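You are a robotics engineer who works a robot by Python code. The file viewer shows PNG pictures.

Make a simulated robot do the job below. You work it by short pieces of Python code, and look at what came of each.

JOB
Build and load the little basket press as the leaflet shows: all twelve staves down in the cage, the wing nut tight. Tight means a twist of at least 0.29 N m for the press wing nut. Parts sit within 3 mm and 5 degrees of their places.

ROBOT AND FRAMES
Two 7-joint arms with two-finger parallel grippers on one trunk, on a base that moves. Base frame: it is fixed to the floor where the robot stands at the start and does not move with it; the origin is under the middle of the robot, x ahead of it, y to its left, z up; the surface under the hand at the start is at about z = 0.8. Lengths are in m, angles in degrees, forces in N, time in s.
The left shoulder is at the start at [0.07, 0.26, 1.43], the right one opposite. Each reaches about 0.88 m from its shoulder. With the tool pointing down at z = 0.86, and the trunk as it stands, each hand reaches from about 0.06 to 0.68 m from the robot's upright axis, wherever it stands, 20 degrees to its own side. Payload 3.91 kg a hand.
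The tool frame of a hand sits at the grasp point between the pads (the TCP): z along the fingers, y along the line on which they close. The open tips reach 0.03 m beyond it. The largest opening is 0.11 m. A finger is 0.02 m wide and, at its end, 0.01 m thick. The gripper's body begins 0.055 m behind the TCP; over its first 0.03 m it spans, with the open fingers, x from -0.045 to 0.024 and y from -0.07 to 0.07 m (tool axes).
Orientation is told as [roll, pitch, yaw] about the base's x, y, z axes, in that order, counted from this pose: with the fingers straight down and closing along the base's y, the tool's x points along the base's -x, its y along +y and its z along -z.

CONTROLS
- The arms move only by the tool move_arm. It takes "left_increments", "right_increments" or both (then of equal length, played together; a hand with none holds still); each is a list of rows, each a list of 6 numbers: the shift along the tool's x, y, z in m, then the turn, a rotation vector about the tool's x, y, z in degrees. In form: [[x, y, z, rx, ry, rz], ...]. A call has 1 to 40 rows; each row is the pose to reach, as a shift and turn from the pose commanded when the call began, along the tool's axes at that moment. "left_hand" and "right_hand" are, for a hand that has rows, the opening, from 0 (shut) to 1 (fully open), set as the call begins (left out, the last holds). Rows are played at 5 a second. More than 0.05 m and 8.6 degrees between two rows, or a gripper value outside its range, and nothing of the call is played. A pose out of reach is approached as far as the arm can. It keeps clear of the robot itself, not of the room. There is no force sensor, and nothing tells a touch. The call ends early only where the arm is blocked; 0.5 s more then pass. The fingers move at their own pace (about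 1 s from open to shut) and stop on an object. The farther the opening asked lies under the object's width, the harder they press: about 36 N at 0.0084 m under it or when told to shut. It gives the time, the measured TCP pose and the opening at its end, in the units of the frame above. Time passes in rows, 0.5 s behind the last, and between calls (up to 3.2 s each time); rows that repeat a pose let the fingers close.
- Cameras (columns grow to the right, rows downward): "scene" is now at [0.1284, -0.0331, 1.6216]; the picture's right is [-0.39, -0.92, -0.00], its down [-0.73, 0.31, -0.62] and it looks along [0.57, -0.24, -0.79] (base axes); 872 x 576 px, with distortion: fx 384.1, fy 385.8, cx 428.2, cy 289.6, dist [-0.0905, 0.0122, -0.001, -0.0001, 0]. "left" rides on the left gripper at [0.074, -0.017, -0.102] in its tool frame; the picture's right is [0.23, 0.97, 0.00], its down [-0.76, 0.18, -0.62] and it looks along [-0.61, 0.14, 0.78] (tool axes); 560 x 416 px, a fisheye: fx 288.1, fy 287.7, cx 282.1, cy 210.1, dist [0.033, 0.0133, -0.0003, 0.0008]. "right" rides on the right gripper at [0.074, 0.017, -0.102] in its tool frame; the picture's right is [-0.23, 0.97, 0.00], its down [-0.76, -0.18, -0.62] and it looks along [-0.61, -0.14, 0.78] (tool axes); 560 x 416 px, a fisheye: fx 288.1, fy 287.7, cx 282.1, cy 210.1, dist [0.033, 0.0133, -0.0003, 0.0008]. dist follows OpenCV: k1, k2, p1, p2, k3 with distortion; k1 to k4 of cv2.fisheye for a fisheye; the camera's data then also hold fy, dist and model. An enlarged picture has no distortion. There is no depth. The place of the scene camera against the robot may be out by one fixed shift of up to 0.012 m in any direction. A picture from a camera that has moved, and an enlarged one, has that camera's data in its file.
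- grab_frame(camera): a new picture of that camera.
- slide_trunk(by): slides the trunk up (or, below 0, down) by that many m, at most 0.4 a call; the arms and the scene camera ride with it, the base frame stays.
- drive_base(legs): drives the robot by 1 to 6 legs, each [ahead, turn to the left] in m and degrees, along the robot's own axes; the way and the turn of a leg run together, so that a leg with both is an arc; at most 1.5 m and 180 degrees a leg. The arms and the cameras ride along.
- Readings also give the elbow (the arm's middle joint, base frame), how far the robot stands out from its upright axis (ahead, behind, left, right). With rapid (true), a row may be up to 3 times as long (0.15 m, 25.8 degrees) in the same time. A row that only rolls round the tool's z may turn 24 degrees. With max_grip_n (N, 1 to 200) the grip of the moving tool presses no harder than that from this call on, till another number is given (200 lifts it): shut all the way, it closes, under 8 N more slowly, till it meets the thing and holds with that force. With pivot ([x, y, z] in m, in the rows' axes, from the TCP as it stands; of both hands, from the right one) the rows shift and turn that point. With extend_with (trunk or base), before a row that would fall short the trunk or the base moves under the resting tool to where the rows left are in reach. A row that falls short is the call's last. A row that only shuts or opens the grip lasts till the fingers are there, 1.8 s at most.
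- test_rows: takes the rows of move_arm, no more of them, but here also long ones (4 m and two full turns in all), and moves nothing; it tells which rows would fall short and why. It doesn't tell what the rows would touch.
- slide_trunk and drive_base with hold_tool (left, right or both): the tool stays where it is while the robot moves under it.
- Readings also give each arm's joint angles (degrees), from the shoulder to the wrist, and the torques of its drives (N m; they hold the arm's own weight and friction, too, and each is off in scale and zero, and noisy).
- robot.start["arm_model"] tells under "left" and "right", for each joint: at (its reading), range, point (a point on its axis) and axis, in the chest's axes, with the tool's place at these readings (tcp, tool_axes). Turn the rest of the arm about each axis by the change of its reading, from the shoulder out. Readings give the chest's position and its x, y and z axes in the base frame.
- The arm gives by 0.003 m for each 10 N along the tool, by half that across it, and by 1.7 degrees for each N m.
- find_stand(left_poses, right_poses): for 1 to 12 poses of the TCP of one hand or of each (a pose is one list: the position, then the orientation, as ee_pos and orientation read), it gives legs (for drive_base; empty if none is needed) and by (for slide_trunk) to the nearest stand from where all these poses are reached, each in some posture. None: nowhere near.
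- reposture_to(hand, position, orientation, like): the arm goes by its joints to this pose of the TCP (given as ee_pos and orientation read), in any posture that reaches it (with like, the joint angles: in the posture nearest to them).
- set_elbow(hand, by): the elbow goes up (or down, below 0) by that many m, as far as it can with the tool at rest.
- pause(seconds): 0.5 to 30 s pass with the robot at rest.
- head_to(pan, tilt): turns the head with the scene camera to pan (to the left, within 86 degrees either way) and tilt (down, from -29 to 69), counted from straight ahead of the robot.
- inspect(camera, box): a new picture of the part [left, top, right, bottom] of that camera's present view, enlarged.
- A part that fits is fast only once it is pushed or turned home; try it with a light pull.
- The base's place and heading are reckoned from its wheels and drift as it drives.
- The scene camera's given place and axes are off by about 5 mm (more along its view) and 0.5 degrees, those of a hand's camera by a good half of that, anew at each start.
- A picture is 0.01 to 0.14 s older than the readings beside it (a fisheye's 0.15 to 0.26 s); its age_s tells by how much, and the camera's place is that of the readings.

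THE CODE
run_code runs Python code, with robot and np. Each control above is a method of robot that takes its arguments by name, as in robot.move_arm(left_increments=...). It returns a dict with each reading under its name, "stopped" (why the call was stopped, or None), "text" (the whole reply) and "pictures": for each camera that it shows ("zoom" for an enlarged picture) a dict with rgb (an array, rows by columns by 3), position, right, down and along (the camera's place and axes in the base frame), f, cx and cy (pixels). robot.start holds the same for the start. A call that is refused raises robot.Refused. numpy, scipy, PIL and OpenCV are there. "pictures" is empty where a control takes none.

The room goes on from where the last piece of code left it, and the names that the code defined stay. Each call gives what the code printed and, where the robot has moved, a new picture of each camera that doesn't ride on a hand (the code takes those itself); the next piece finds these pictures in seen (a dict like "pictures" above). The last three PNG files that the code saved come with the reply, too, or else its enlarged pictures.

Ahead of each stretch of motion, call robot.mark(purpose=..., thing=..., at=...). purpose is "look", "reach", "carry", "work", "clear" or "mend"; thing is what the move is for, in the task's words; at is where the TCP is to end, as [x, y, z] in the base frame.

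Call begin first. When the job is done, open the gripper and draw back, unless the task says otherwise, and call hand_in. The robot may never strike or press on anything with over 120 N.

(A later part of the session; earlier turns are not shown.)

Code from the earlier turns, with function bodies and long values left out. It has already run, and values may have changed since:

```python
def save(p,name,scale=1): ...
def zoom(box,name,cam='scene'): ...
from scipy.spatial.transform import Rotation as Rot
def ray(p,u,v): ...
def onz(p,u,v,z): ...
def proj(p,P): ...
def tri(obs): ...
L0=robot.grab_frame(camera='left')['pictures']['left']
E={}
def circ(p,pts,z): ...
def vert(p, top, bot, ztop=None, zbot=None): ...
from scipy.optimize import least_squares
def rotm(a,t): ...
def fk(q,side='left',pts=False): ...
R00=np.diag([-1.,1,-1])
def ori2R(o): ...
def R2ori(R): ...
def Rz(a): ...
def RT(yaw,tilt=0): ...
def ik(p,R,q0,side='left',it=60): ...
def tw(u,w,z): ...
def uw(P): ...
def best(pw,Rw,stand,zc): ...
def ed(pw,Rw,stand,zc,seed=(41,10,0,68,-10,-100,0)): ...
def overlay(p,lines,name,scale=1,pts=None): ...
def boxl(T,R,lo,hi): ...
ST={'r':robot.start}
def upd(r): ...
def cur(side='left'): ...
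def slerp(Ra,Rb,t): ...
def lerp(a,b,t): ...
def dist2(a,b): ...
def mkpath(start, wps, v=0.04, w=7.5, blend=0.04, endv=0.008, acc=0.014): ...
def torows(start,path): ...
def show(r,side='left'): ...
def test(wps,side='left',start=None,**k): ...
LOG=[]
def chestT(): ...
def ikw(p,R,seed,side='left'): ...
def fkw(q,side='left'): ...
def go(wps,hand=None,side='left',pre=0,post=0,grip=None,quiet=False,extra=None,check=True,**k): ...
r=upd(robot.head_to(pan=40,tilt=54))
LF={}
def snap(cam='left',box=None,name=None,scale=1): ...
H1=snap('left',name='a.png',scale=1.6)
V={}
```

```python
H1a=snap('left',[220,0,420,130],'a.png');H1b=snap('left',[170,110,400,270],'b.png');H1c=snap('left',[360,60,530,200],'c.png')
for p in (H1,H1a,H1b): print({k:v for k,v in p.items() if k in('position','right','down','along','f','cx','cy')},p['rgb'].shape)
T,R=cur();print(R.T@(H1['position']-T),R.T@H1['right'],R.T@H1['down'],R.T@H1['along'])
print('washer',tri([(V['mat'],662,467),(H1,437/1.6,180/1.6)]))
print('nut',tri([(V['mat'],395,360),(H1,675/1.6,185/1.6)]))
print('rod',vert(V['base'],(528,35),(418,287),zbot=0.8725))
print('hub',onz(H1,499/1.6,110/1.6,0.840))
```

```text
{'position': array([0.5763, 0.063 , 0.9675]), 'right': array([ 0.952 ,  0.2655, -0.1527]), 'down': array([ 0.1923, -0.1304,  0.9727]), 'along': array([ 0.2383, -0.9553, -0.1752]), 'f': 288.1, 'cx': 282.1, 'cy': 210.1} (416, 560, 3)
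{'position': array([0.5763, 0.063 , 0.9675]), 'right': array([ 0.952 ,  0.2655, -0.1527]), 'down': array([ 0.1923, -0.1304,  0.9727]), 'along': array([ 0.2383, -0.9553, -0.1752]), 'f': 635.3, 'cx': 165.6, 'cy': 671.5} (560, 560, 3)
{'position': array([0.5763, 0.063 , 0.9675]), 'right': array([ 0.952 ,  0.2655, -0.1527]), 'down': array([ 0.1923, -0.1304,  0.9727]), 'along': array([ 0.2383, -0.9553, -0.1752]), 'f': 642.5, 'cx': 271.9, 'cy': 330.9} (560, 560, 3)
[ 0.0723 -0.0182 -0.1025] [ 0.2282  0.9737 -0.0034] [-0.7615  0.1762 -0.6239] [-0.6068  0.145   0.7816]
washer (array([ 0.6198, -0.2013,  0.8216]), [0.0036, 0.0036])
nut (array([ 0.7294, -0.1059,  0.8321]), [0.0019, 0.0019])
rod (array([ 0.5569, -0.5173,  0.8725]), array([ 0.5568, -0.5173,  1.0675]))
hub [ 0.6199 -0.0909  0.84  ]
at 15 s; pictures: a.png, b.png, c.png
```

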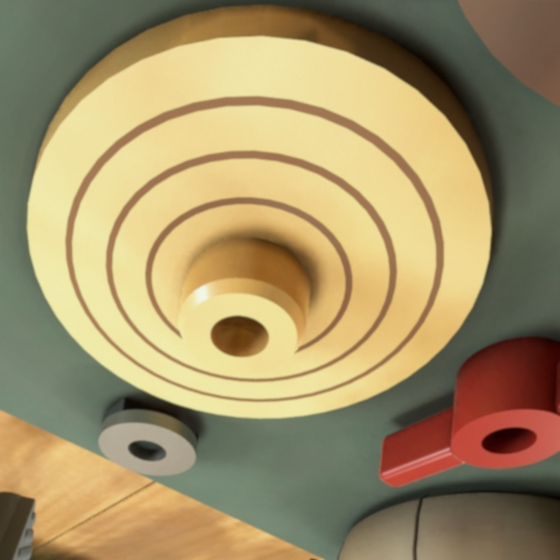

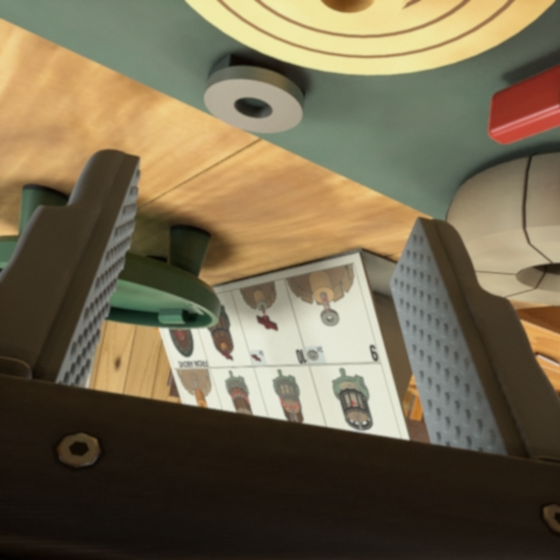

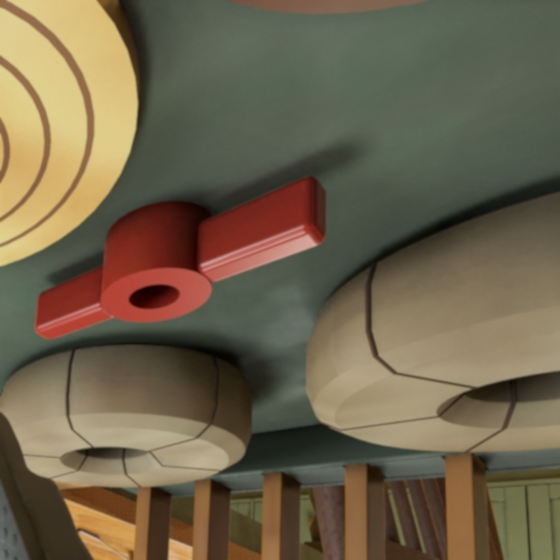

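```python
from scipy.ndimage import map_coordinates, gaussian_filter
def edges(p,curve,tang,k=6,pol=0,thr=4,sig=0.8):
    # curve: Nx3 points, tang: Nx3 tangents -> subpixel edge points near their projection
    im=p.setdefault('_g%s'%sig,None)
    if im is None: im=p['_g%s'%sig]=np.stack([gaussian_filter(np.asarray(p['rgb'])[...,c].astype(float),sig) for c in range(3)],-1)
    q=proj(p,curve);t=proj(p,curve+tang*1e-4)-q;t/=np.linalg.norm(t,axis=1)[:,None];n=np.c_[t[:,1],-t[:,0]]
    s=np.arange(-k,k+0.01,0.25);out=[];idx=[]
    for i in range(len(q)):
        xy=q[i]+s[:,None]*n[i]
        if xy.min()<1 or xy[:,0].max()>im.shape[1]-2 or xy[:,1].max()>im.shape[0]-2: continue
        pr=np.stack([map_coordinates(im[...,c],[xy[:,1],xy[:,0]],order=1) for c in range(3)],1)
        g=(pr[4:]-pr[:-4]);m=np.linalg.norm(g,axis=1)/1.732 if pol==0 else pol*g.mean(1)
        j=int(np.argmax(m))
        if m[j]<thr or j<2 or j>len(m)-3: continue
        w=np.clip(m[max(0,j-5):j+6]-0.6*m[j],0,None);ss=(s[2:-2][max(0,j-5):j+6]*w).sum()/w.sum()
        out.append(q[i]+ss*n[i]);idx.append(i)
    return np.array(out).reshape(-1,2),np.array(idx,int)
def ring(c,r,a0=0,a1=360,n=72,R=np.eye(3)):
    a=np.radians(np.linspace(a0,a1,n));return np.array(c)+r*np.c_[np.cos(a),np.sin(a),0*a]@R.T,np.c_[-np.sin(a),np.cos(a),0*a]@R.T
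def rays(p,uv):
    if p.get('dist') is None:
        d=np.outer((uv[:,0]-p['cx'])/p['f'],p['right'])+np.outer((uv[:,1]-p['cy'])/p['f'],p['down'])+np.array(p['along']);return d/np.linalg.norm(d,axis=1)[:,None]
    return np.array([ray(p,u,v)[1] for u,v in uv])
def onzs(p,uv,z):
    d=rays(p,uv);o=np.array(p['position']);return o+d*((z-o[2])/d[:,2])[:,None]
def fitring(p,c,r,a0=0,a1=360,ks=(10,5,3),pol=0,fixr=False,thr=4,ret=False):
    c=np.array(c,float)
    for k in ks:
        uv,_=edges(p,*ring(c,r,a0,a1),k=k,pol=pol,thr=thr);P=onzs(p,uv,c[2])[:,:2]
        sc=np.linalg.norm(c-p['position'])/p['f']
        s=least_squares(lambda x:np.linalg.norm(P-x[:2],axis=1)-(r if fixr else x[2]),np.r_[c[:2],r],loss='cauchy',f_scale=sc*0.7)
        c[:2]=s.x[:2];r=r if fixr else s.x[2]
    ok=np.abs(s.fun)<sc*1.5
    return (c,r,uv[ok]) if ret else (c,round(r,5),'n=%d/%d rms=%.2fmm'%(ok.sum(),len(ok),1000*np.std(s.fun[ok])))
P=E['plates']
print('S0 plate',fitring(P,[0.6242,-0.1112,0.821],0.066,ks=(4,3)))
print('S0 hole',fitring(P,[0.6242,-0.1106,0.840],0.0088))
for z in (0.815,0.82):
    c0=circ(H1a,[(28,215),(250,36),(491,228),(262,417),(90,90),(420,368)],z);print(z,c0,fitring(H1a,[*c0[0],z],c0[1]/2,ks=(4,3)))
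for z in (0.835,0.84):
    c0=circ(H1a,[(211,335),(238,315),(267,336),(239,356)],z);print(z,fitring(H1a,[*c0[0],z],c0[1]/2,ks=(4,3)))
    c0=circ(H1a,[(178,328),(240,294),(301,332),(240,372)],z);print('  hub top',c0)
print('tips',[R.T@(tri([(H1b,*uv),({'position':T+R@np.array([1,s*0.0317,0.03]),'along':-R[:,0],'right':R[:,1],'down':R[:,2],'f':1,'cx':0,'cy':0},0,0)])[0]-T) for uv,s in (((139,157),-1),((418,219),1))])
print(proj(H1b,[T+R@np.array([x,s*0.0317,0.03]) for s in(-1,1) for x in (0.01,-0.01)]))
T0=np.array(robot.start['left_ee_pos']);print(R00.T@(L0['position']-T0),R00.T@L0['right'],R00.T@L0['down'],R00.T@L0['along'])
```

```text
S0 plate (array([ 0.6247, -0.1107,  0.821 ]), np.float64(0.06579), 'n=71/71 rms=0.09mm')
S0 hole (array([ 0.6227, -0.1103,  0.84  ]), np.float64(0.00867), 'n=72/72 rms=0.03mm')
0.815 (array([ 0.6241, -0.1018]), np.float64(0.1341), array([ 0.    , -0.0003, -0.    , -0.0002,  0.0003,  0.0003])) (array([ 0.624 , -0.1023,  0.815 ]), np.float64(0.06728), 'n=72/72 rms=0.11mm')
0.82 (array([ 0.6225, -0.0964]), np.float64(0.1297), array([ 0.    , -0.0003, -0.    , -0.0002,  0.0003,  0.0002])) (array([ 0.6224, -0.0969,  0.82  ]), np.float64(0.06508), 'n=72/72 rms=0.10mm')
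0.835 (array([ 0.6227, -0.0978,  0.835 ]), np.float64(0.00854), 'n=72/72 rms=0.03mm')
  hub top (array([ 0.6225, -0.0975]), np.float64(0.0343), array([ 0.0009, -0.0012,  0.001 , -0.0008]))
0.84 (array([ 0.621 , -0.0918,  0.84  ]), np.float64(0.00821), 'n=72/72 rms=0.03mm')
  hub top (array([ 0.6207, -0.0914]), np.float64(0.0331), array([ 0.0009, -0.0011,  0.0009, -0.0008]))
tips [array([ 0.01  , -0.0322,  0.0299]), array([0.0095, 0.0317, 0.03  ])]
[[143.6201 157.8023]
 [134.5397 236.2289]
 [418.4411 216.8118]
 [389.132  286.299 ]]
[ 0.0734 -0.0175 -0.102 ] [0.2275 0.9738 0.0007] [-0.7611  0.1783 -0.6236] [-0.6074  0.1413  0.7817]
at 15 s; pictures: none, as the robot has not moved
```

```python
def fw(y): return np.array([np.cos(np.radians(y)),np.sin(np.radians(y)),0])
UP=np.array([0,0,1.])
TILT=42
def tipoff(yaw,tilt=TILT): return RT(yaw,tilt)@np.array([0.01,0,0.03])   # TCP -> lowest finger corner
Y1=-84;c1=np.array([0.623,-0.099,0.818])
g1=c1+UP*0.003-tipoff(Y1)-0.001*fw(Y1);print(g1)
robot.mark(purpose='reach',thing='first rack plate',at=list(g1))
go([(g1-0.025*RT(Y1,TILT)[:,2]+0.006*UP,RT(Y1,TILT))],hand=0.55)
H2=snap('left',name='a.png',scale=1.6);H2a=snap('left',[150,10,430,260],'b.png',1.4)
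T,R=cur();print(R.T@(H2['position']-T),R.T@H2['right'],R.T@H2['down'],R.T@H2['along'])
overlay(H2a,[(ring(c1,0.066)[0],'red'),(ring(c1+UP*0.016,0.0087)[0],'red')],'b.png',1.4)
```

```text
[ 0.6216 -0.0854  0.85  ]
t 16.3 stopped None pos [0.6196, -0.0687, 0.875] ori [-0.1, -42.1, -83.7] w 0.0602 q [-22.5, 64.2, -68.9, 109.9, 42.2, -16.1, 41.5] tq [-2.39, 14.23, -0.35, 3.97, 0.78, 0.08, 0.28] elb [0.7348, 0.1861, 1.2494] chest z 1.4297
   err mm [-0.2  0.1  0.4] deg [-0.11  0.06  0.23]
[ 0.0731 -0.0153 -0.1011] [0.2273 0.9738 0.0002] [-0.7602  0.1776 -0.6249] [-0.6086  0.1418  0.7807]
at 16 s; pictures: scene, a.png, b.png
```

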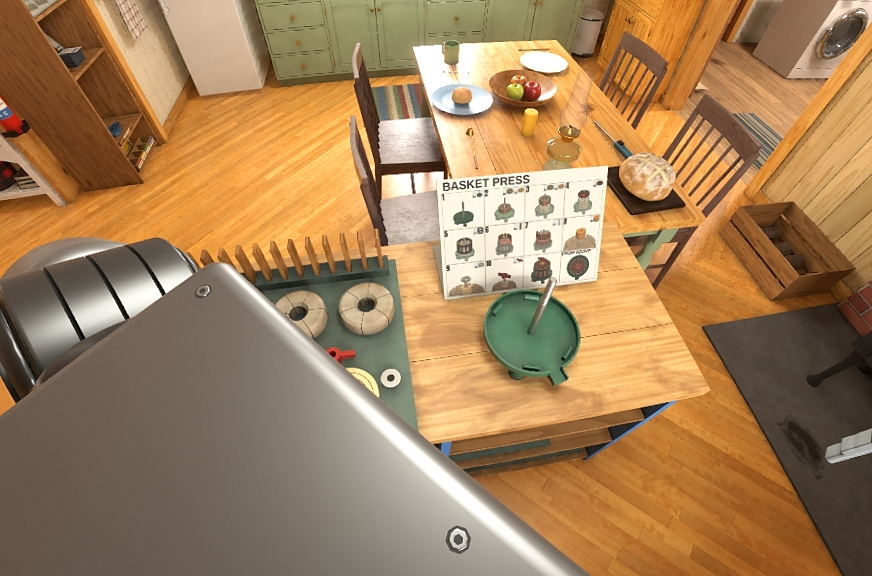

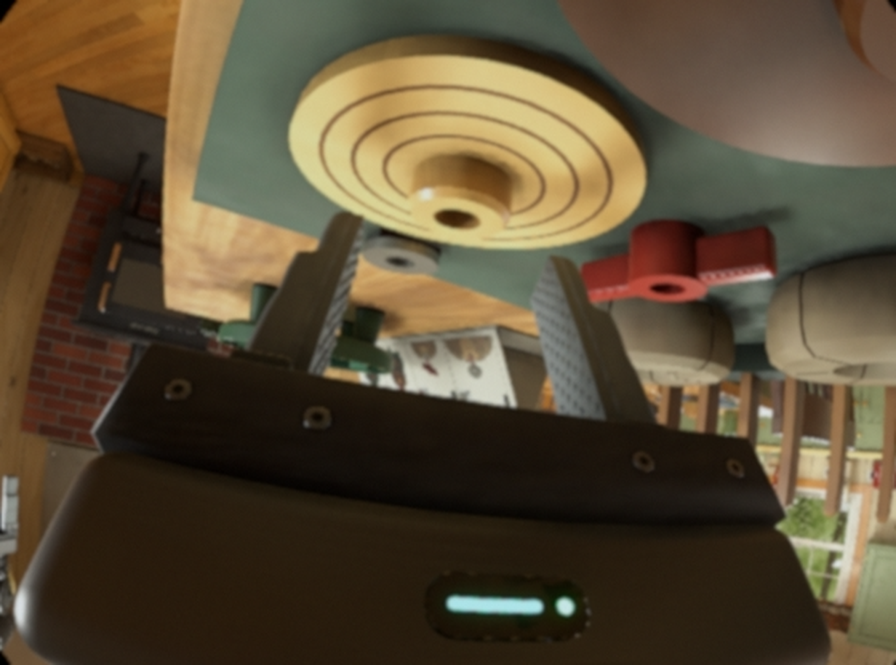

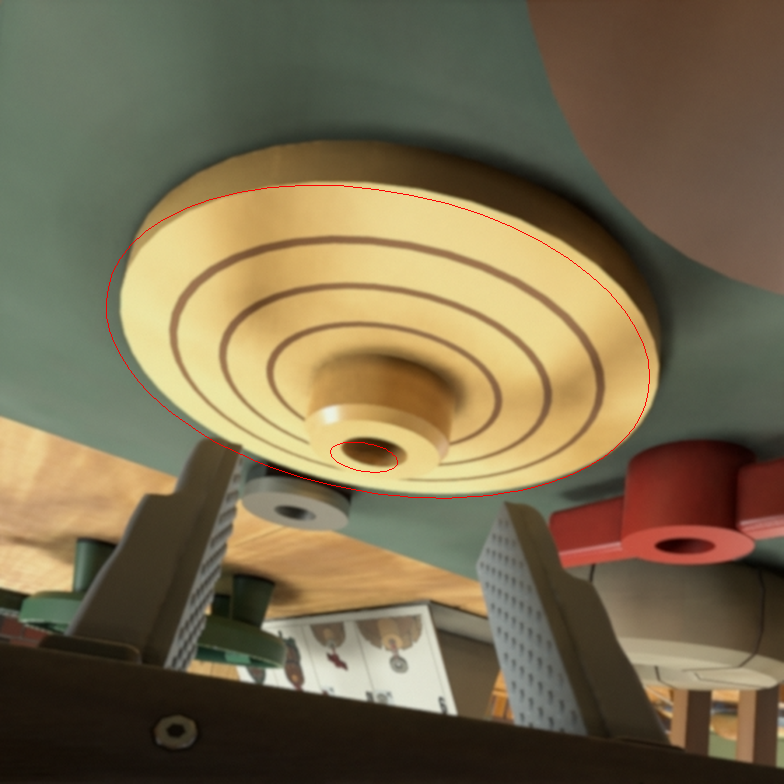

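```python
def orth(M): U,_,Vt=np.linalg.svd(M);return U@Vt
MT={'t':np.array([0.0736,-0.017,-0.102]),'R':orth(np.array([[0.2275,0.9738,0.0],[-0.7608,0.1777,-0.6241],[-0.6077,0.1423,0.7813]]).T)}
def fixcam(p,T=None,R=None):
    T=p['T'] if T is None else T;R=p['R'] if R is None else R
    q=dict(p);Rc=R@MT['R'];q['position']=T+R@MT['t'];q['right'],q['down'],q['along']=Rc.T;return q
for z in (0.816,0.818,0.82):
    print(z,fitring(fixcam(H1a),[0.624,-0.099,z],0.066),fitring(fixcam(H2a),[0.624,-0.099,z],0.066))
for z in (0.832,0.834):
    print(z,fitring(fixcam(H1a),[0.624,-0.099,z],0.0087,ks=(8,4)),fitring(fixcam(H2a),[0.624,-0.099,z],0.0087,ks=(8,4)))
print(fkw(ST['r']['left_joint angles'])[0],cur()[0])
```

```text
0.816 (array([ 0.6237, -0.0997,  0.816 ]), np.float64(0.0664), 'n=72/72 rms=0.15mm') (array([ 0.6233, -0.0982,  0.816 ]), np.float64(0.06574), 'n=71/72 rms=0.25mm')
0.818 (array([ 0.6231, -0.0976,  0.818 ]), np.float64(0.06551), 'n=72/72 rms=0.15mm') (array([ 0.6225, -0.0947,  0.818 ]), np.float64(0.0642), 'n=71/72 rms=0.25mm')
0.82 (array([ 0.6225, -0.0954,  0.82  ]), np.float64(0.06463), 'n=72/72 rms=0.14mm') (array([ 0.6217, -0.0912,  0.82  ]), np.float64(0.06266), 'n=71/72 rms=0.24mm')
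0.832 (array([ 0.6239, -0.0997,  0.832 ]), np.float64(0.00866), 'n=72/72 rms=0.03mm') (array([ 0.6235, -0.0981,  0.832 ]), np.float64(0.0084), 'n=72/72 rms=0.09mm')
0.834 (array([ 0.6232, -0.0973,  0.834 ]), np.float64(0.00853), 'n=72/72 rms=0.03mm') (array([ 0.6225, -0.0937,  0.834 ]), np.float64(0.00816), 'n=72/72 rms=0.09mm')
[ 0.6191 -0.0676  0.8747] [ 0.6196 -0.0687  0.875 ]
at 16 s; pictures: none, as the robot has not moved
```

```python
c1=np.array([0.6238,-0.1002,0.815])
g1=c1+UP*0.003-tipoff(Y1)-0.0005*fw(Y1)
go([(g1,RT(Y1,TILT))],v=0.02)
H3=snap('left',[150,40,430,290],'a.png',1.4)
go([],hand=0,post=1)
H4=snap('left',[150,40,430,290],'b.png',1.4)
for p in (H3,H4): print(fitring(fixcam(p),c1,0.0665,a0=20,a1=170,fixr=True),fitring(fixcam(p),c1+UP*0.016,0.0087,ks=(6,4)))
```

```text
t 17.4 stopped None pos [0.6227, -0.0857, 0.8481] ori [0.2, -42.2, -84.0] w 0.0603 q [-19.2, 60.8, -68.0, 104.4, 38.2, -15.4, 43.4] tq [-2.48, 12.86, -0.61, 2.03, 0.07, -0.29, 0.24] elb [0.7283, 0.1748, 1.2262] chest z 1.4285
   err mm [0.3 1.4 1.1] deg [-0.18 -0.17  0.13]
t 18.4 stopped None pos [0.6232, -0.0853, 0.8481] ori [0.0, -42.4, -84.2] w 0.0343 q [-19.2, 61.0, -68.0, 104.4, 38.0, -15.2, 43.4] tq [-2.32, 12.96, -0.35, 2.14, 0.08, -0.3, 0.23] elb [0.7288, 0.1739, 1.2286] chest z 1.4284
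(array([ 0.6258, -0.1017,  0.815 ]), 0.0665, 'n=53/57 rms=0.19mm') (array([ 0.6257, -0.1041,  0.831 ]), np.float64(0.00869), 'n=72/72 rms=0.16mm')
(array([ 0.6261, -0.1015,  0.815 ]), 0.0665, 'n=61/61 rms=0.15mm') (array([ 0.6263, -0.1042,  0.831 ]), np.float64(0.00876), 'n=72/72 rms=0.11mm')
at 18 s; pictures: scene, a.png, b.png
```

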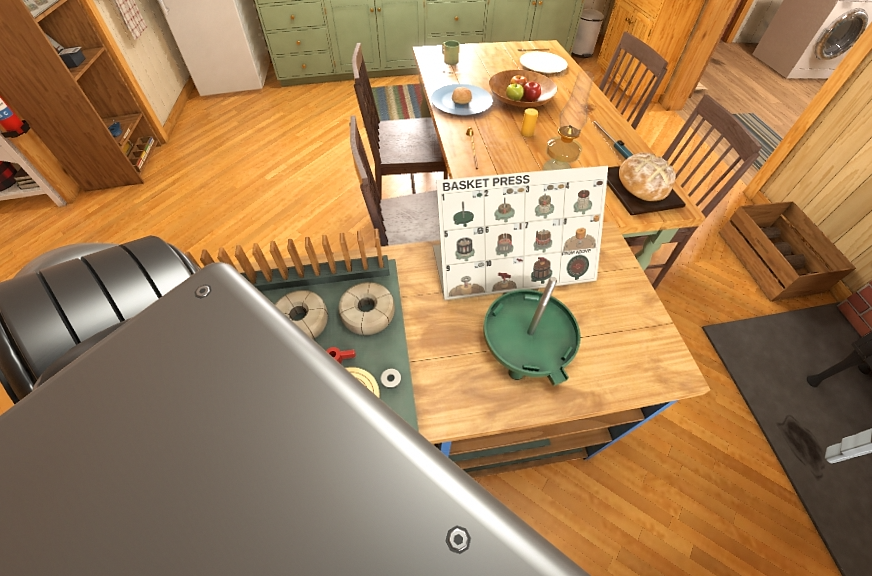

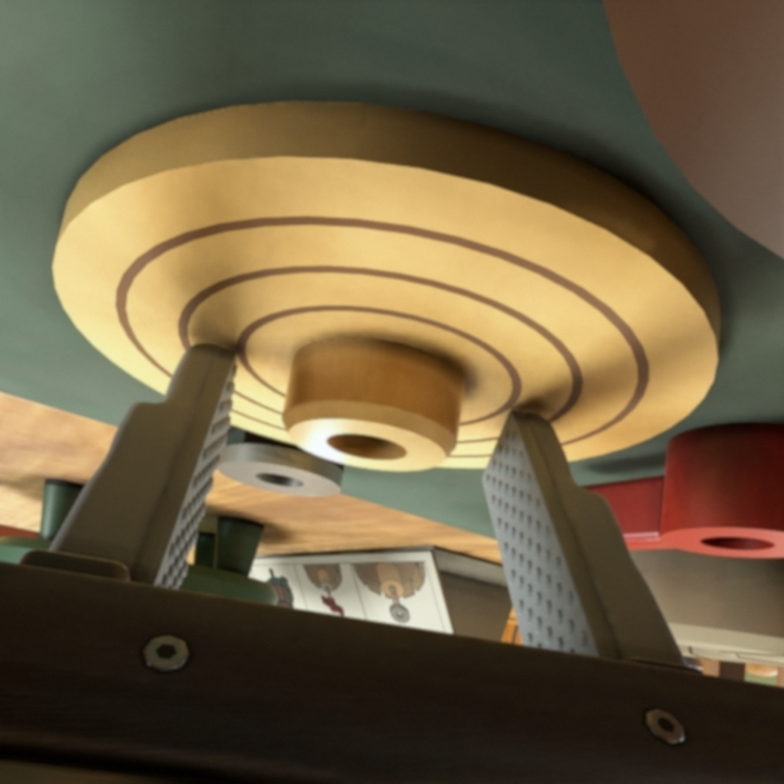

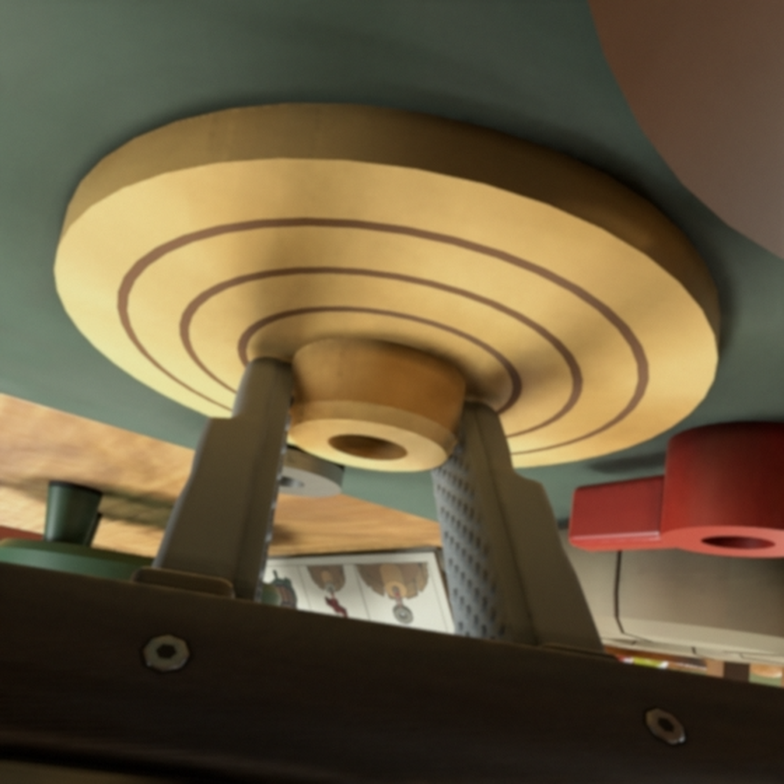

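```python
T,R=cur();hubT=R.T@(np.array([0.6245,-0.1005,0.831])-T);print(hubT)
ROD=np.array([0.553,-0.514,1.062]);YR=-115
Rr=RT(YR,TILT);hov=ROD+UP*(0.025+0.024)-Rr@hubT;print(hov)
robot.mark(purpose='carry',thing='first rack plate',at=[hov[0],hov[1],0.905])
go([(T+UP*0.07,RT(Y1,TILT),0.03),(np.array([0.60,-0.34,hov[2]]),RT(-108,TILT)),(hov,Rr)],blend=0.06)
H5=snap('left',name='a.png',scale=1.6);V5=snap('scene',[485,215,630,345],'b.png')
```

```text
[ 0.0003 -0.0002  0.0229]
[ 0.5596 -0.5004  1.1282]
t 22.1 stopped None pos [0.5595, -0.5053, 1.1185] ori [0.1, -41.3, -115.0] w 0.0343 q [56.4, 40.3, -59.8, 106.5, -58.8, -25.6, 85.3] tq [16.63, 4.6, 7.54, 2.49, 1.52, -0.29, 0.28] elb [0.768, -0.1543, 1.2744] chest z 1.427
   err mm [-0.1 -4.9 -9.7] deg [ 0.6  -0.36  0.07]
at 22 s; pictures: scene, a.png, b.png
```

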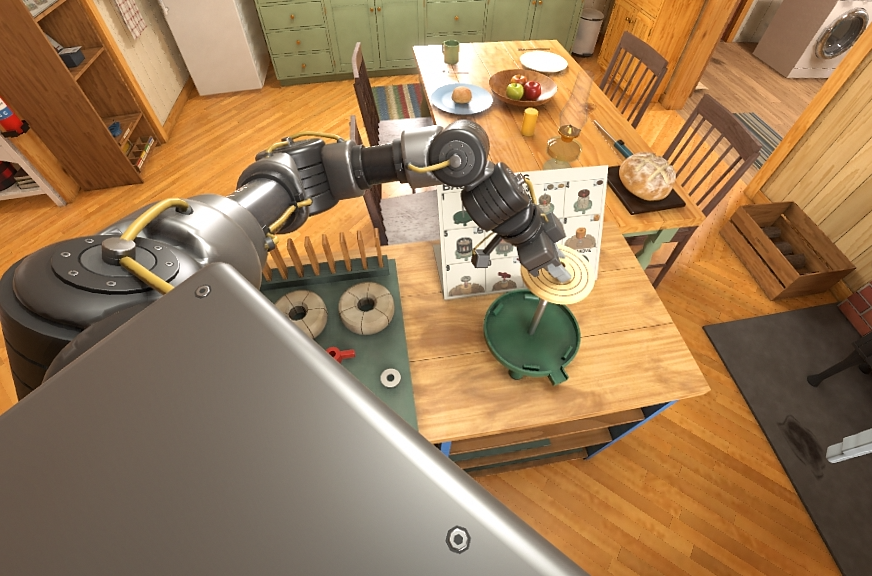

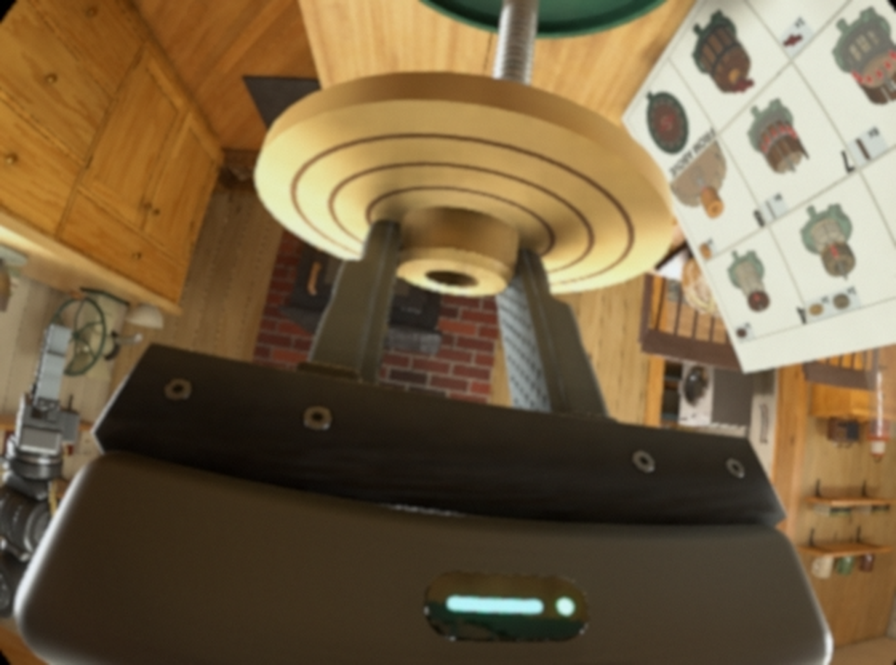

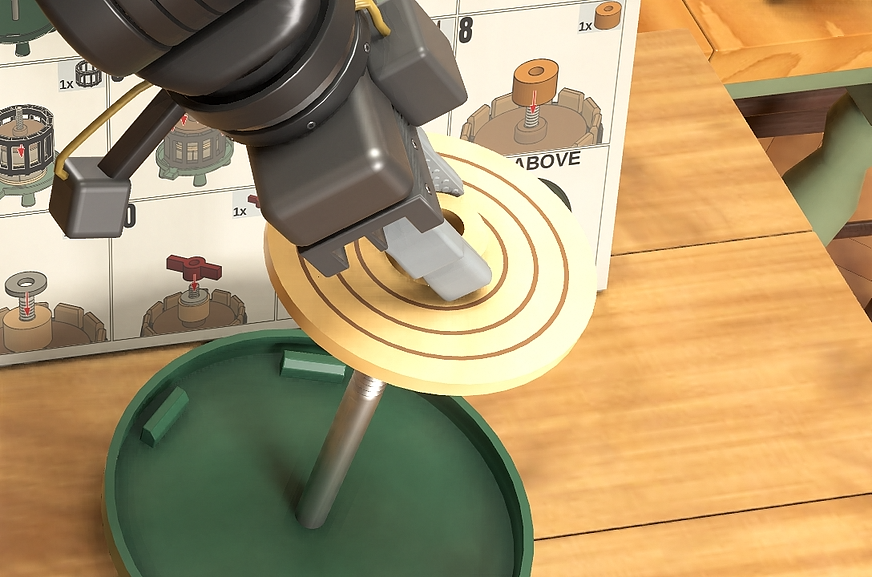

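```python
CMD={'left':(np.array([0.5595,-0.5053,1.1195]),ori2R([0.25,-41.45,-114.85]))}
PAIRS=[]
def go(wps,hand=None,side='left',pre=0,post=0,grip=None,quiet=False,extra=None,check=True,**k):
    s=CMD[side];path=[s]*pre+(mkpath(s,wps,**k) if wps else []);path+=[path[-1] if path else s]*post
    while path:
        seg,path=path[:40],path[40:]
        a={side+'_increments':torows(CMD[side],seg)}
        if check and wps:
            t=robot.test_rows(**a)['text']
            if 'every row is in reach' not in t: raise RuntimeError('not moved: '+t)
        if hand is not None: a[side+'_hand']=float(hand)
        if grip is not None: a['max_grip_n']=grip
        if extra: a.update(extra)
        r=upd(robot.move_arm(**a));CMD[side]=(seg[-1][0].copy(),orth(seg[-1][1]));LOG.append(r['text'])
        if r['stopped'] or 'out of reach' in r['text']: print(r['text']);CMD[side]=cur(side);raise RuntimeError('stopped')
    c=cur(side);PAIRS.append((CMD[side],c,r['chest position'][2]))
    if not quiet:
        show(r,side)
        print('   meas-cmd mm',np.round((c[0]-CMD[side][0])*1000,1),'deg',np.round(np.degrees(Rot.from_matrix(c[1]@CMD[side][1].T).as_rotvec()),2))
    return r
def test(wps,side='left',**k):
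    s=CMD[side];path=mkpath(s,wps,**k)
    if len(path)>40: path=[path[int(i)] for i in np.linspace(0,len(path)-1,40)]
    r=robot.test_rows(**{side+'_increments':torows(s,path)});print(len(path),r['text'])
def rodplane(p,xy,z0,z1,r=0.007,ks=(25,8,4),dbg=None):
    # lateral place of an upright rod in one picture: returns unit normal n (horizontal), point on the axis, apparent radius, lean
    o=np.array(p['position']);xy=np.array(xy[:2],float)
    for k in ks:
        d=xy-o[:2];dist=np.linalg.norm(d);d/=dist;n=np.array([-d[1],d[0]]);offs=[];L=[]
        for s in (1,-1):
            zs=np.linspace(z0,z1,40);C=np.c_[np.tile(xy+s*r*n,(40,1)),zs]
            uv,i=edges(p,C,np.tile(UP,(40,1)),k=k);D=rays(p,uv);lat=(D[:,:2]@n)/(D[:,:2]@d)*dist
            zz=zs[i];f=least_squares(lambda x:lat-x[0]-x[1]*(zz-zs.mean()),[np.median(lat),0],loss='cauchy',f_scale=0.0002).x;offs.append(f);L.append((C,'red'))
        xy=xy+n*(offs[0][0]+offs[1][0])/2;rr=(offs[0][0]-offs[1][0])/2
    if dbg: overlay(p,L,dbg,1.3)
    return n,xy,round(rr,5),np.round(np.degrees([offs[0][1],offs[1][1]]),2)
H5a=snap('left',[230,0,410,200],'a.png',1.3);H5f=fixcam(H5a)
T,R=cur();hub=T+R@hubT;print('hub',hub,proj(H5f,hub),proj(V5,hub))
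print(onz(fixcam(H5),515/1.6,70/1.6,1.0),onz(fixcam(H5),519/1.6,5/1.6,0.95))
print('scene rod',rodplane(V['base'],[0.5568,-0.5173],0.885,0.99,ks=(5,3)), rodplane(V5,[0.5568,-0.5173],0.885,0.98,ks=(5,3)))
for z in (-0.016,): print('scene plate',fitring(V5,hub+UP*z+[0.006,0,0.004],0.066,a0=150,a1=330,ks=(25,10,4)))
```

```text
hub [ 0.553  -0.5187  1.1011] [[169.1267 499.1675]] [[442.3224 237.6023]]
[ 0.5619 -0.5339  1.    ] [ 0.5594 -0.537   0.95  ]
scene rod (array([0.8238, 0.5669]), array([ 0.5568, -0.5173]), np.float64(0.00767), array([-0.02, -0.04])) (array([0.8235, 0.5673]), array([ 0.5569, -0.5172]), np.float64(0.00766), array([-0.02,  0.04]))
scene plate (array([ 0.5567, -0.5192,  1.0891]), np.float64(0.05492), 'n=58/64 rms=0.13mm')
at 22 s; pictures: a.png
```

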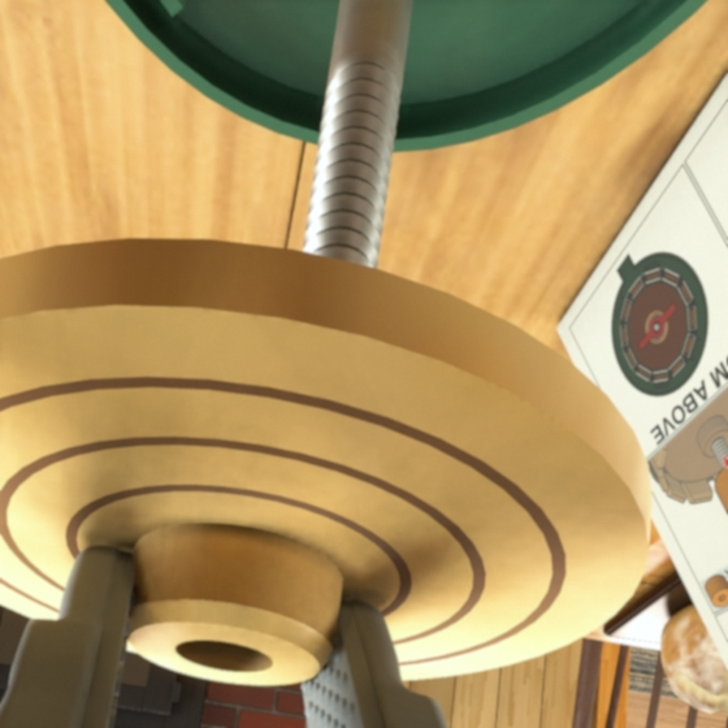

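```python
def ridges(p,curve,tang,k=6,thr=8):
    im=gaussian_filter(np.asarray(p['rgb']).astype(float).mean(2),1.0)
    q=proj(p,curve);t=proj(p,curve+tang*1e-4)-q;t/=np.linalg.norm(t,axis=1)[:,None];n=np.c_[t[:,1],-t[:,0]]
    s=np.arange(-k-4,k+4.01,0.25);out=[]
    for i in range(len(q)):
        xy=q[i]+s[:,None]*n[i]
        if xy.min()<1 or xy[:,0].max()>im.shape[1]-2 or xy[:,1].max()>im.shape[0]-2: continue
        pr=map_coordinates(im,[xy[:,1],xy[:,0]],order=1);m=np.minimum(pr[32:],pr[:-32])-pr[16:-16];j=int(np.argmax(m))
        if m[j]<thr or j<2 or j>len(m)-3: continue
        a=slice(max(0,j-8),j+9);w=np.clip(m[a]-0.5*m[j],0,None);out.append(q[i]+n[i]*(s[16:-16][a]*w).sum()/w.sum())
    return np.array(out).reshape(-1,2)
def fitridge(p,c,r,a0=0,a1=360,ks=(8,4)):
    c=np.array(c,float)
    for k in ks:
        uv=ridges(p,*ring(c,r,a0,a1),k=k);P=onzs(p,uv,c[2])[:,:2];sc=np.linalg.norm(c-p['position'])/p['f']
        s=least_squares(lambda x:np.linalg.norm(P-x[:2],axis=1)-x[2],np.r_[c[:2],r],loss='cauchy',f_scale=sc*0.5);c[:2]=s.x[:2];r=s.x[2]
    ok=np.abs(s.fun)<sc*1.5
    return c,round(r,5),'n=%d/%d rms=%.2fmm'%(ok.sum(),len(ok),1000*np.std(s.fun[ok]))
for rr in (0.0545,0.0415,0.0285): print('S0',fitridge(E['plates'],[0.6247,-0.1107,0.821],rr),'hand',fitridge(fixcam(H1a),[0.624,-0.1007,0.815],rr))
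for rr in (0.0545,0.0415): print('scene',fitridge(V5,[0.556,-0.519,1.089],rr))
print('scene outer',fitring(V5,[0.556,-0.519,1.089],0.066,a0=150,a1=350,ks=(6,3)))
print('hand hole',fitring(H5f,hub,0.0087,ks=(8,4)))
for rr in (0.0545,0.0415): print('hand',fitridge(H5f,hub-UP*0.016,rr,ks=(10,5,4)))
print('hand rod',rodplane(H5f,[0.5626,-0.5305],0.93,0.99,r=0.008,ks=(10,5,3),dbg='a.png'),H5f['position'])
```

```text
S0 (array([ 0.6248, -0.1107,  0.821 ]), np.float64(0.05381), 'n=72/72 rms=0.07mm') hand (array([ 0.6241, -0.1009,  0.815 ]), np.float64(0.05464), 'n=72/72 rms=0.10mm')
S0 (array([ 0.6248, -0.1107,  0.821 ]), np.float64(0.04184), 'n=72/72 rms=0.05mm') hand (array([ 0.6241, -0.1009,  0.815 ]), np.float64(0.04249), 'n=72/72 rms=0.08mm')
S0 (array([ 0.6248, -0.1107,  0.821 ]), np.float64(0.02987), 'n=72/72 rms=0.04mm') hand (array([ 0.6241, -0.1009,  0.815 ]), np.float64(0.03035), 'n=56/56 rms=0.07mm')
scene (array([ 0.5564, -0.5198,  1.089 ]), np.float64(0.05348), 'n=50/50 rms=0.18mm')
scene (array([ 0.5564, -0.5198,  1.089 ]), np.float64(0.04154), 'n=44/44 rms=0.11mm')
scene outer (array([ 0.5567, -0.5191,  1.089 ]), np.float64(0.066), 'n=46/47 rms=0.21mm')
hand hole (array([ 0.5527, -0.5227,  1.1011]), np.float64(0.00855), 'n=63/72 rms=0.23mm')
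hand (array([ 0.556 , -0.5218,  1.0851]), np.float64(0.05234), 'n=27/29 rms=0.09mm')
hand (array([ 0.5529, -0.5225,  1.0851]), np.float64(0.04288), 'n=33/46 rms=0.17mm')
hand rod (array([ 0.9732, -0.2301]), array([ 0.5618, -0.5303]), np.float64(0.00816), array([-0.19,  0.4 ])) [ 0.5957 -0.3869  1.1465]
at 22 s; pictures: a.png
```

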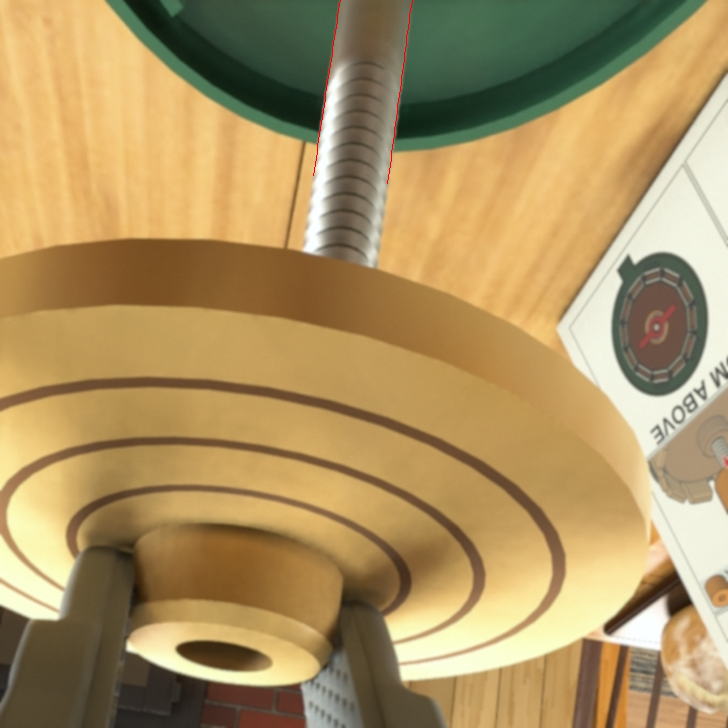

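```python
def nudge(d=(0,0,0),rot=(0,0,0),about=None,side='left'):
    # commanded pose shifted by d and turned by rot (base axes, degrees) about a tool point
    T,R=CMD[side];dR=Rot.from_rotvec(np.radians(rot)).as_matrix();a=np.zeros(3) if about is None else np.array(about)
    return (T+R@a-dR@R@a+np.array(d,float),dR@R)
def rotto(Rw,side='left'): return np.degrees(Rot.from_matrix(Rw@cur(side)[1].T).as_rotvec())
hubT=R.T@(np.array([0.5527,-0.5215,1.1011])-T)
go([nudge([0.0087,-0.0095,-0.026],rotto(RT(YR,42.3)),hubT)],v=0.02)
def solve2(n1,e1,n2,e2): return np.linalg.solve(np.array([n1,n2]),[e1,e2])
RODS=np.array([0.5678,-0.5333]);ROD=np.array([0.5614,-0.5322,1.046]);FLOOR=0.8435
def rackcheck(zlo=0.87):
    T,R=cur();hub=T+R@hubT
    Hh=fixcam(snap('left',[230,0,410,200]));Vv=snap('scene',[485,225,630,345])
    ch,rh,i1=fitring(Hh,hub,0.0087,ks=(8,4));nh,xh,ra,le=rodplane(Hh,ROD,0.93,min(0.99,hub[2]-0.095),r=0.008,ks=(10,5,3),dbg='a.png')
    cs,rs,i2=fitridge(Vv,hub+[0.0064,-0.001,-0.017],0.054,ks=(8,4));ns,xs,rb,le2=rodplane(Vv,RODS,zlo,hub[2]-0.11,r=0.008,ks=(5,3))
    overlay(Vv,[(ring(cs,rs)[0],'red')],'b.png')
    eh=nh@(xh-ch[:2]);es=ns@(xs-cs[:2]);d=solve2(nh,eh,ns,es)
    print('hand',ch,rh,i1,xh,ra,le);print('scene',cs,rs,i2,xs,rb,le2);print('lateral mm',eh*1000,es*1000,'shift',d*1000,'rod',ch[:2]+d);return d
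d=rackcheck()
```

```text
t 23.1 stopped None pos [0.5662, -0.5147, 1.095] ori [-0.1, -42.5, -115.0] w 0.0343 q [53.7, 40.3, -61.0, 102.0, -52.4, -24.2, 78.2] tq [16.99, 4.94, 8.1, 2.88, 1.37, -0.11, 0.29] elb [0.7626, -0.1499, 1.2607] chest z 1.4304
   meas-cmd mm [-2.2 -0.2  1.8] deg [ 0.03  0.19 -0.32]
hand [ 0.5591 -0.5325  1.078 ] 0.00884 n=72/72 rms=0.10mm [ 0.5595 -0.5316] 0.00822 [-0.05  0.63]
scene [ 0.5669 -0.5326  1.061 ] 0.0545 n=49/49 rms=0.08mm [ 0.5677 -0.5334] 0.008 [ 0.04 -0.06]
lateral mm 0.1321845901488916 0.1644876770004987 shift [0.1582 0.0603] rod [ 0.5592 -0.5325]
at 23 s; pictures: scene, a.png, b.png
```

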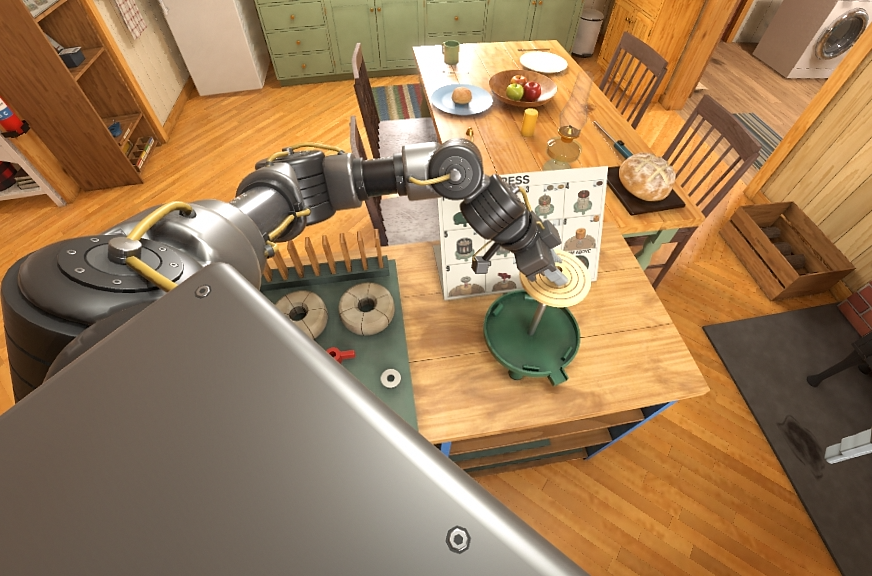

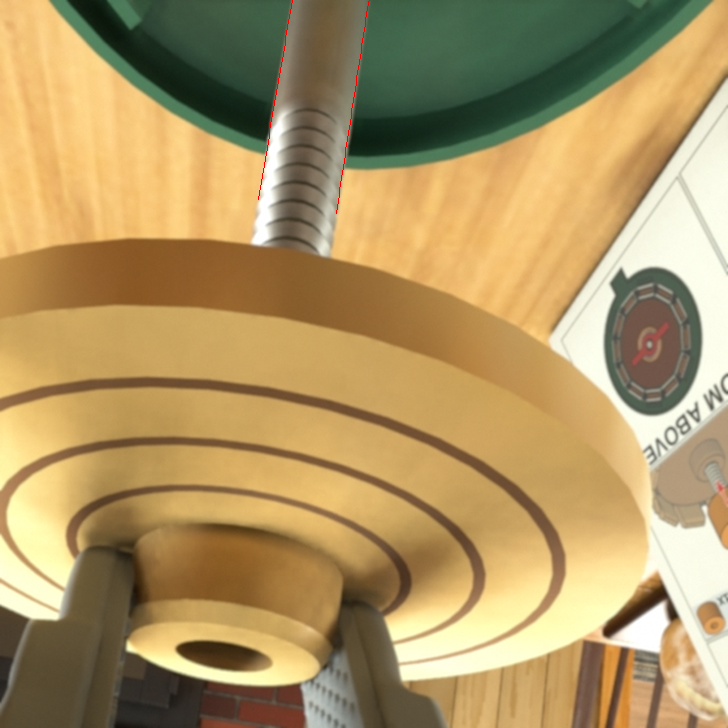

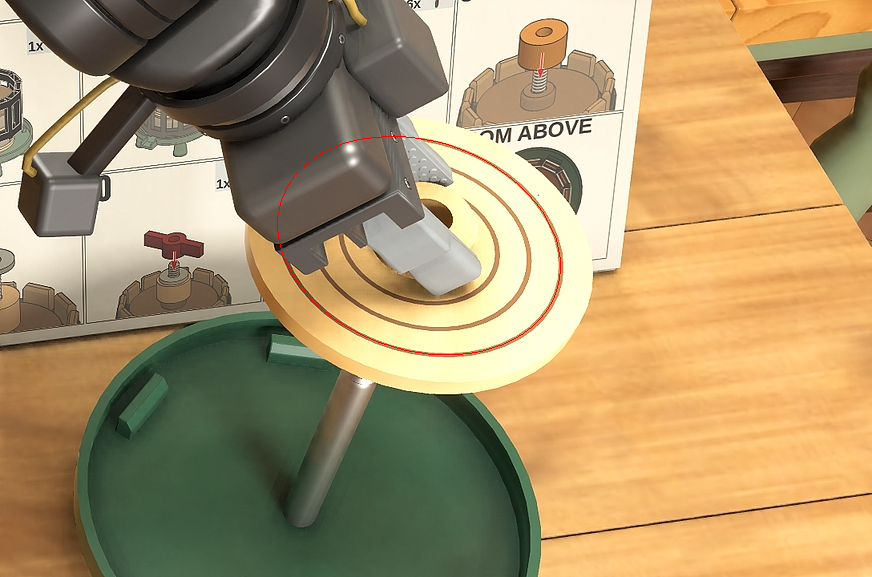

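```python
C_rack=CMD['left'];print(C_rack[0],R2ori(C_rack[1]))
go([nudge([0.0001,0,-0.04])],v=0.01)
Hh=snap('left',[170,40,430,270],'a.png',1.2);Vv=snap('scene',[485,235,630,355],'b.png')
```

```text
[ 0.5684 -0.5145  1.0932] [   0.1462  -42.4498 -114.8473]
t 24.5 stopped None pos [0.5689, -0.5148, 1.0547] ori [-0.1, -42.5, -115.1] w 0.0343 q [49.6, 39.4, -61.8, 98.0, -46.9, -24.0, 71.6] tq [17.57, 5.02, 7.58, 3.37, 1.32, -0.17, 0.38] elb [0.7574, -0.1399, 1.2404] chest z 1.4304
   meas-cmd mm [ 0.4 -0.3  1.5] deg [ 0.03  0.19 -0.42]
at 25 s; pictures: scene, a.png, b.png
```

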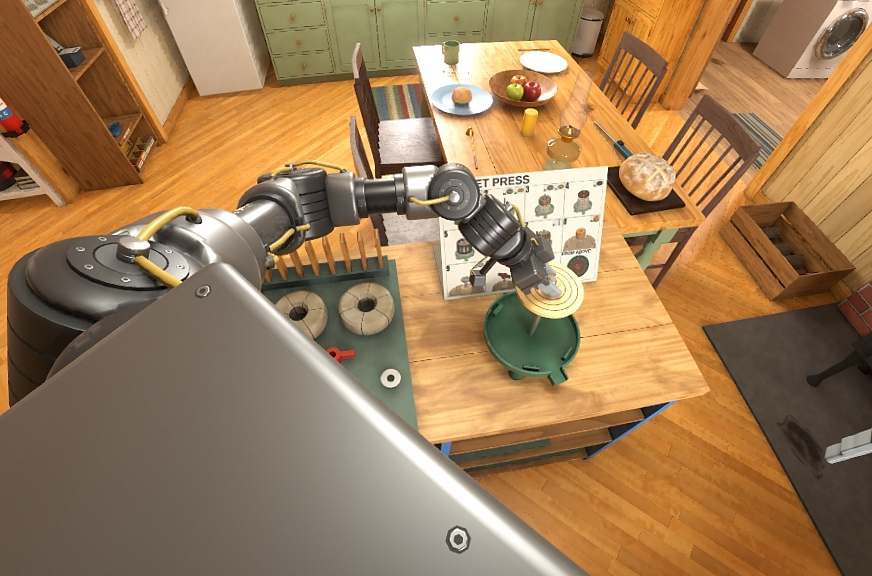

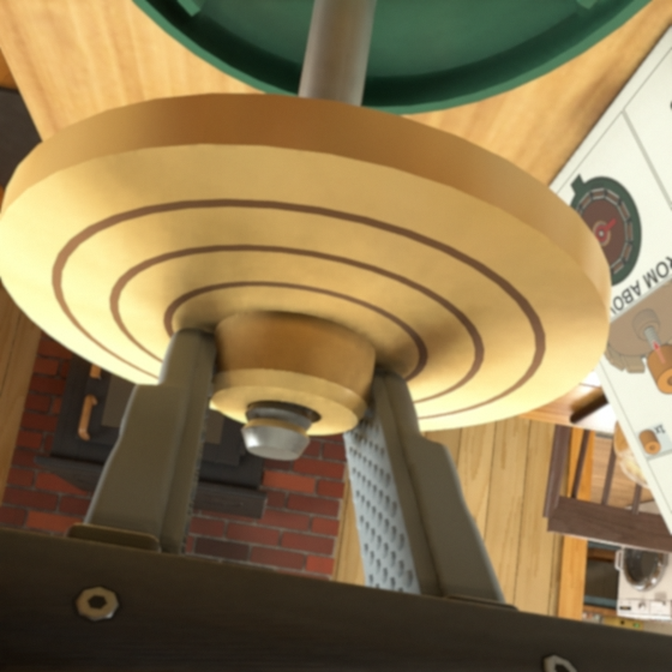

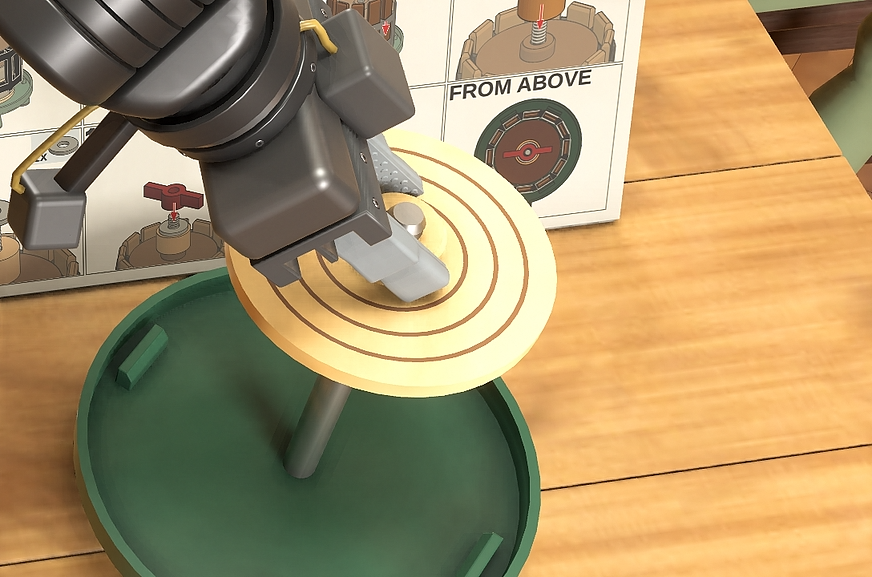

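```python
go([nudge([0,0,-0.168])],v=0.022,endv=0.004)
Hh=snap('left',[150,20,450,290],'a.png',1.3);Vv=snap('scene',[460,265,605,385],'b.png')
print(fitridge(Vv,[0.5678,-0.5333,0.852],0.054))
```

```text
t 26.7 stopped None pos [0.5676, -0.516, 0.8903] ori [-0.1, -42.5, -115.0] w 0.0343 q [38.7, 30.7, -67.6, 72.6, -26.3, -13.3, 49.1] tq [16.38, 4.55, 5.86, 4.3, 1.1, 0.14, 0.36] elb [0.6996, -0.1395, 1.169] chest z 1.4297
   meas-cmd mm [-0.9 -1.5  5.1] deg [ 0.03  0.19 -0.32]
(array([ 0.57  , -0.5355,  0.852 ]), np.float64(0.05467), 'n=42/42 rms=0.12mm')
at 27 s; pictures: scene, a.png, b.png
```

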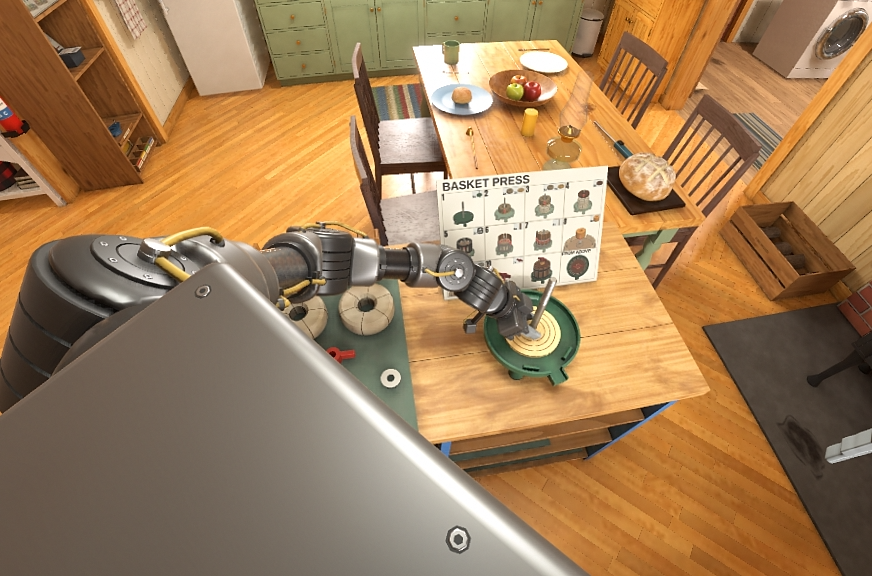

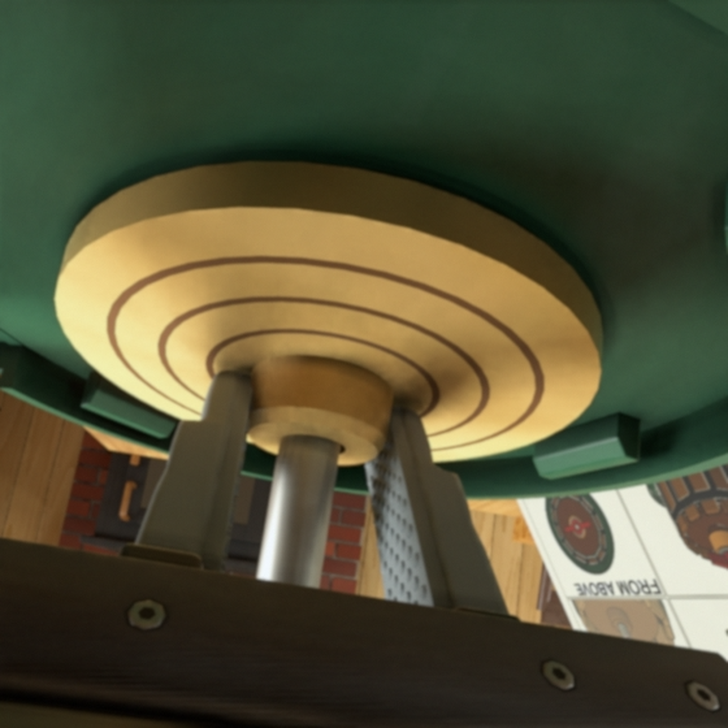

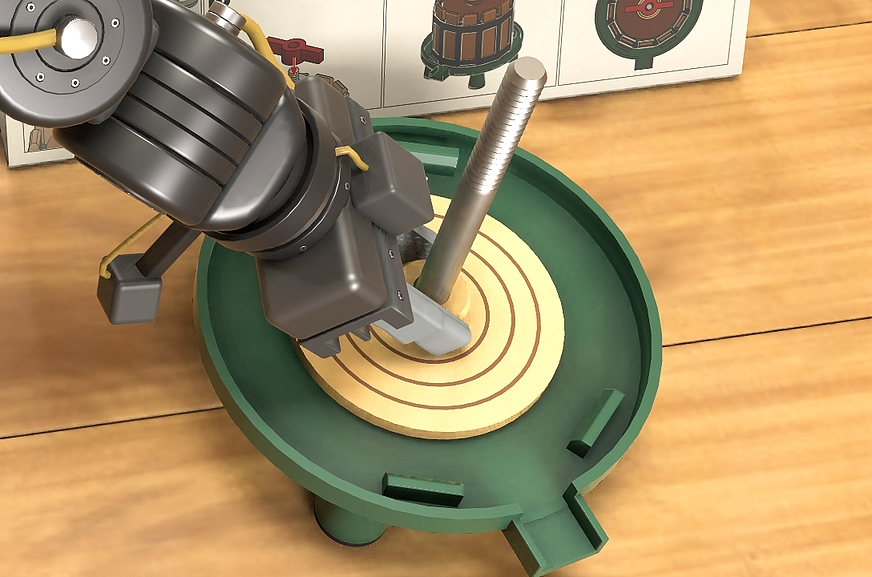

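```python
FLOOR=0.849
VB=snap('scene',[322,272,412,345],'a.png',1.3)
save(H1c,'b.png',1.5);save(H2a,'c.png',1.4)
```

```text
at 27 s; pictures: a.png, b.png, c.png
```

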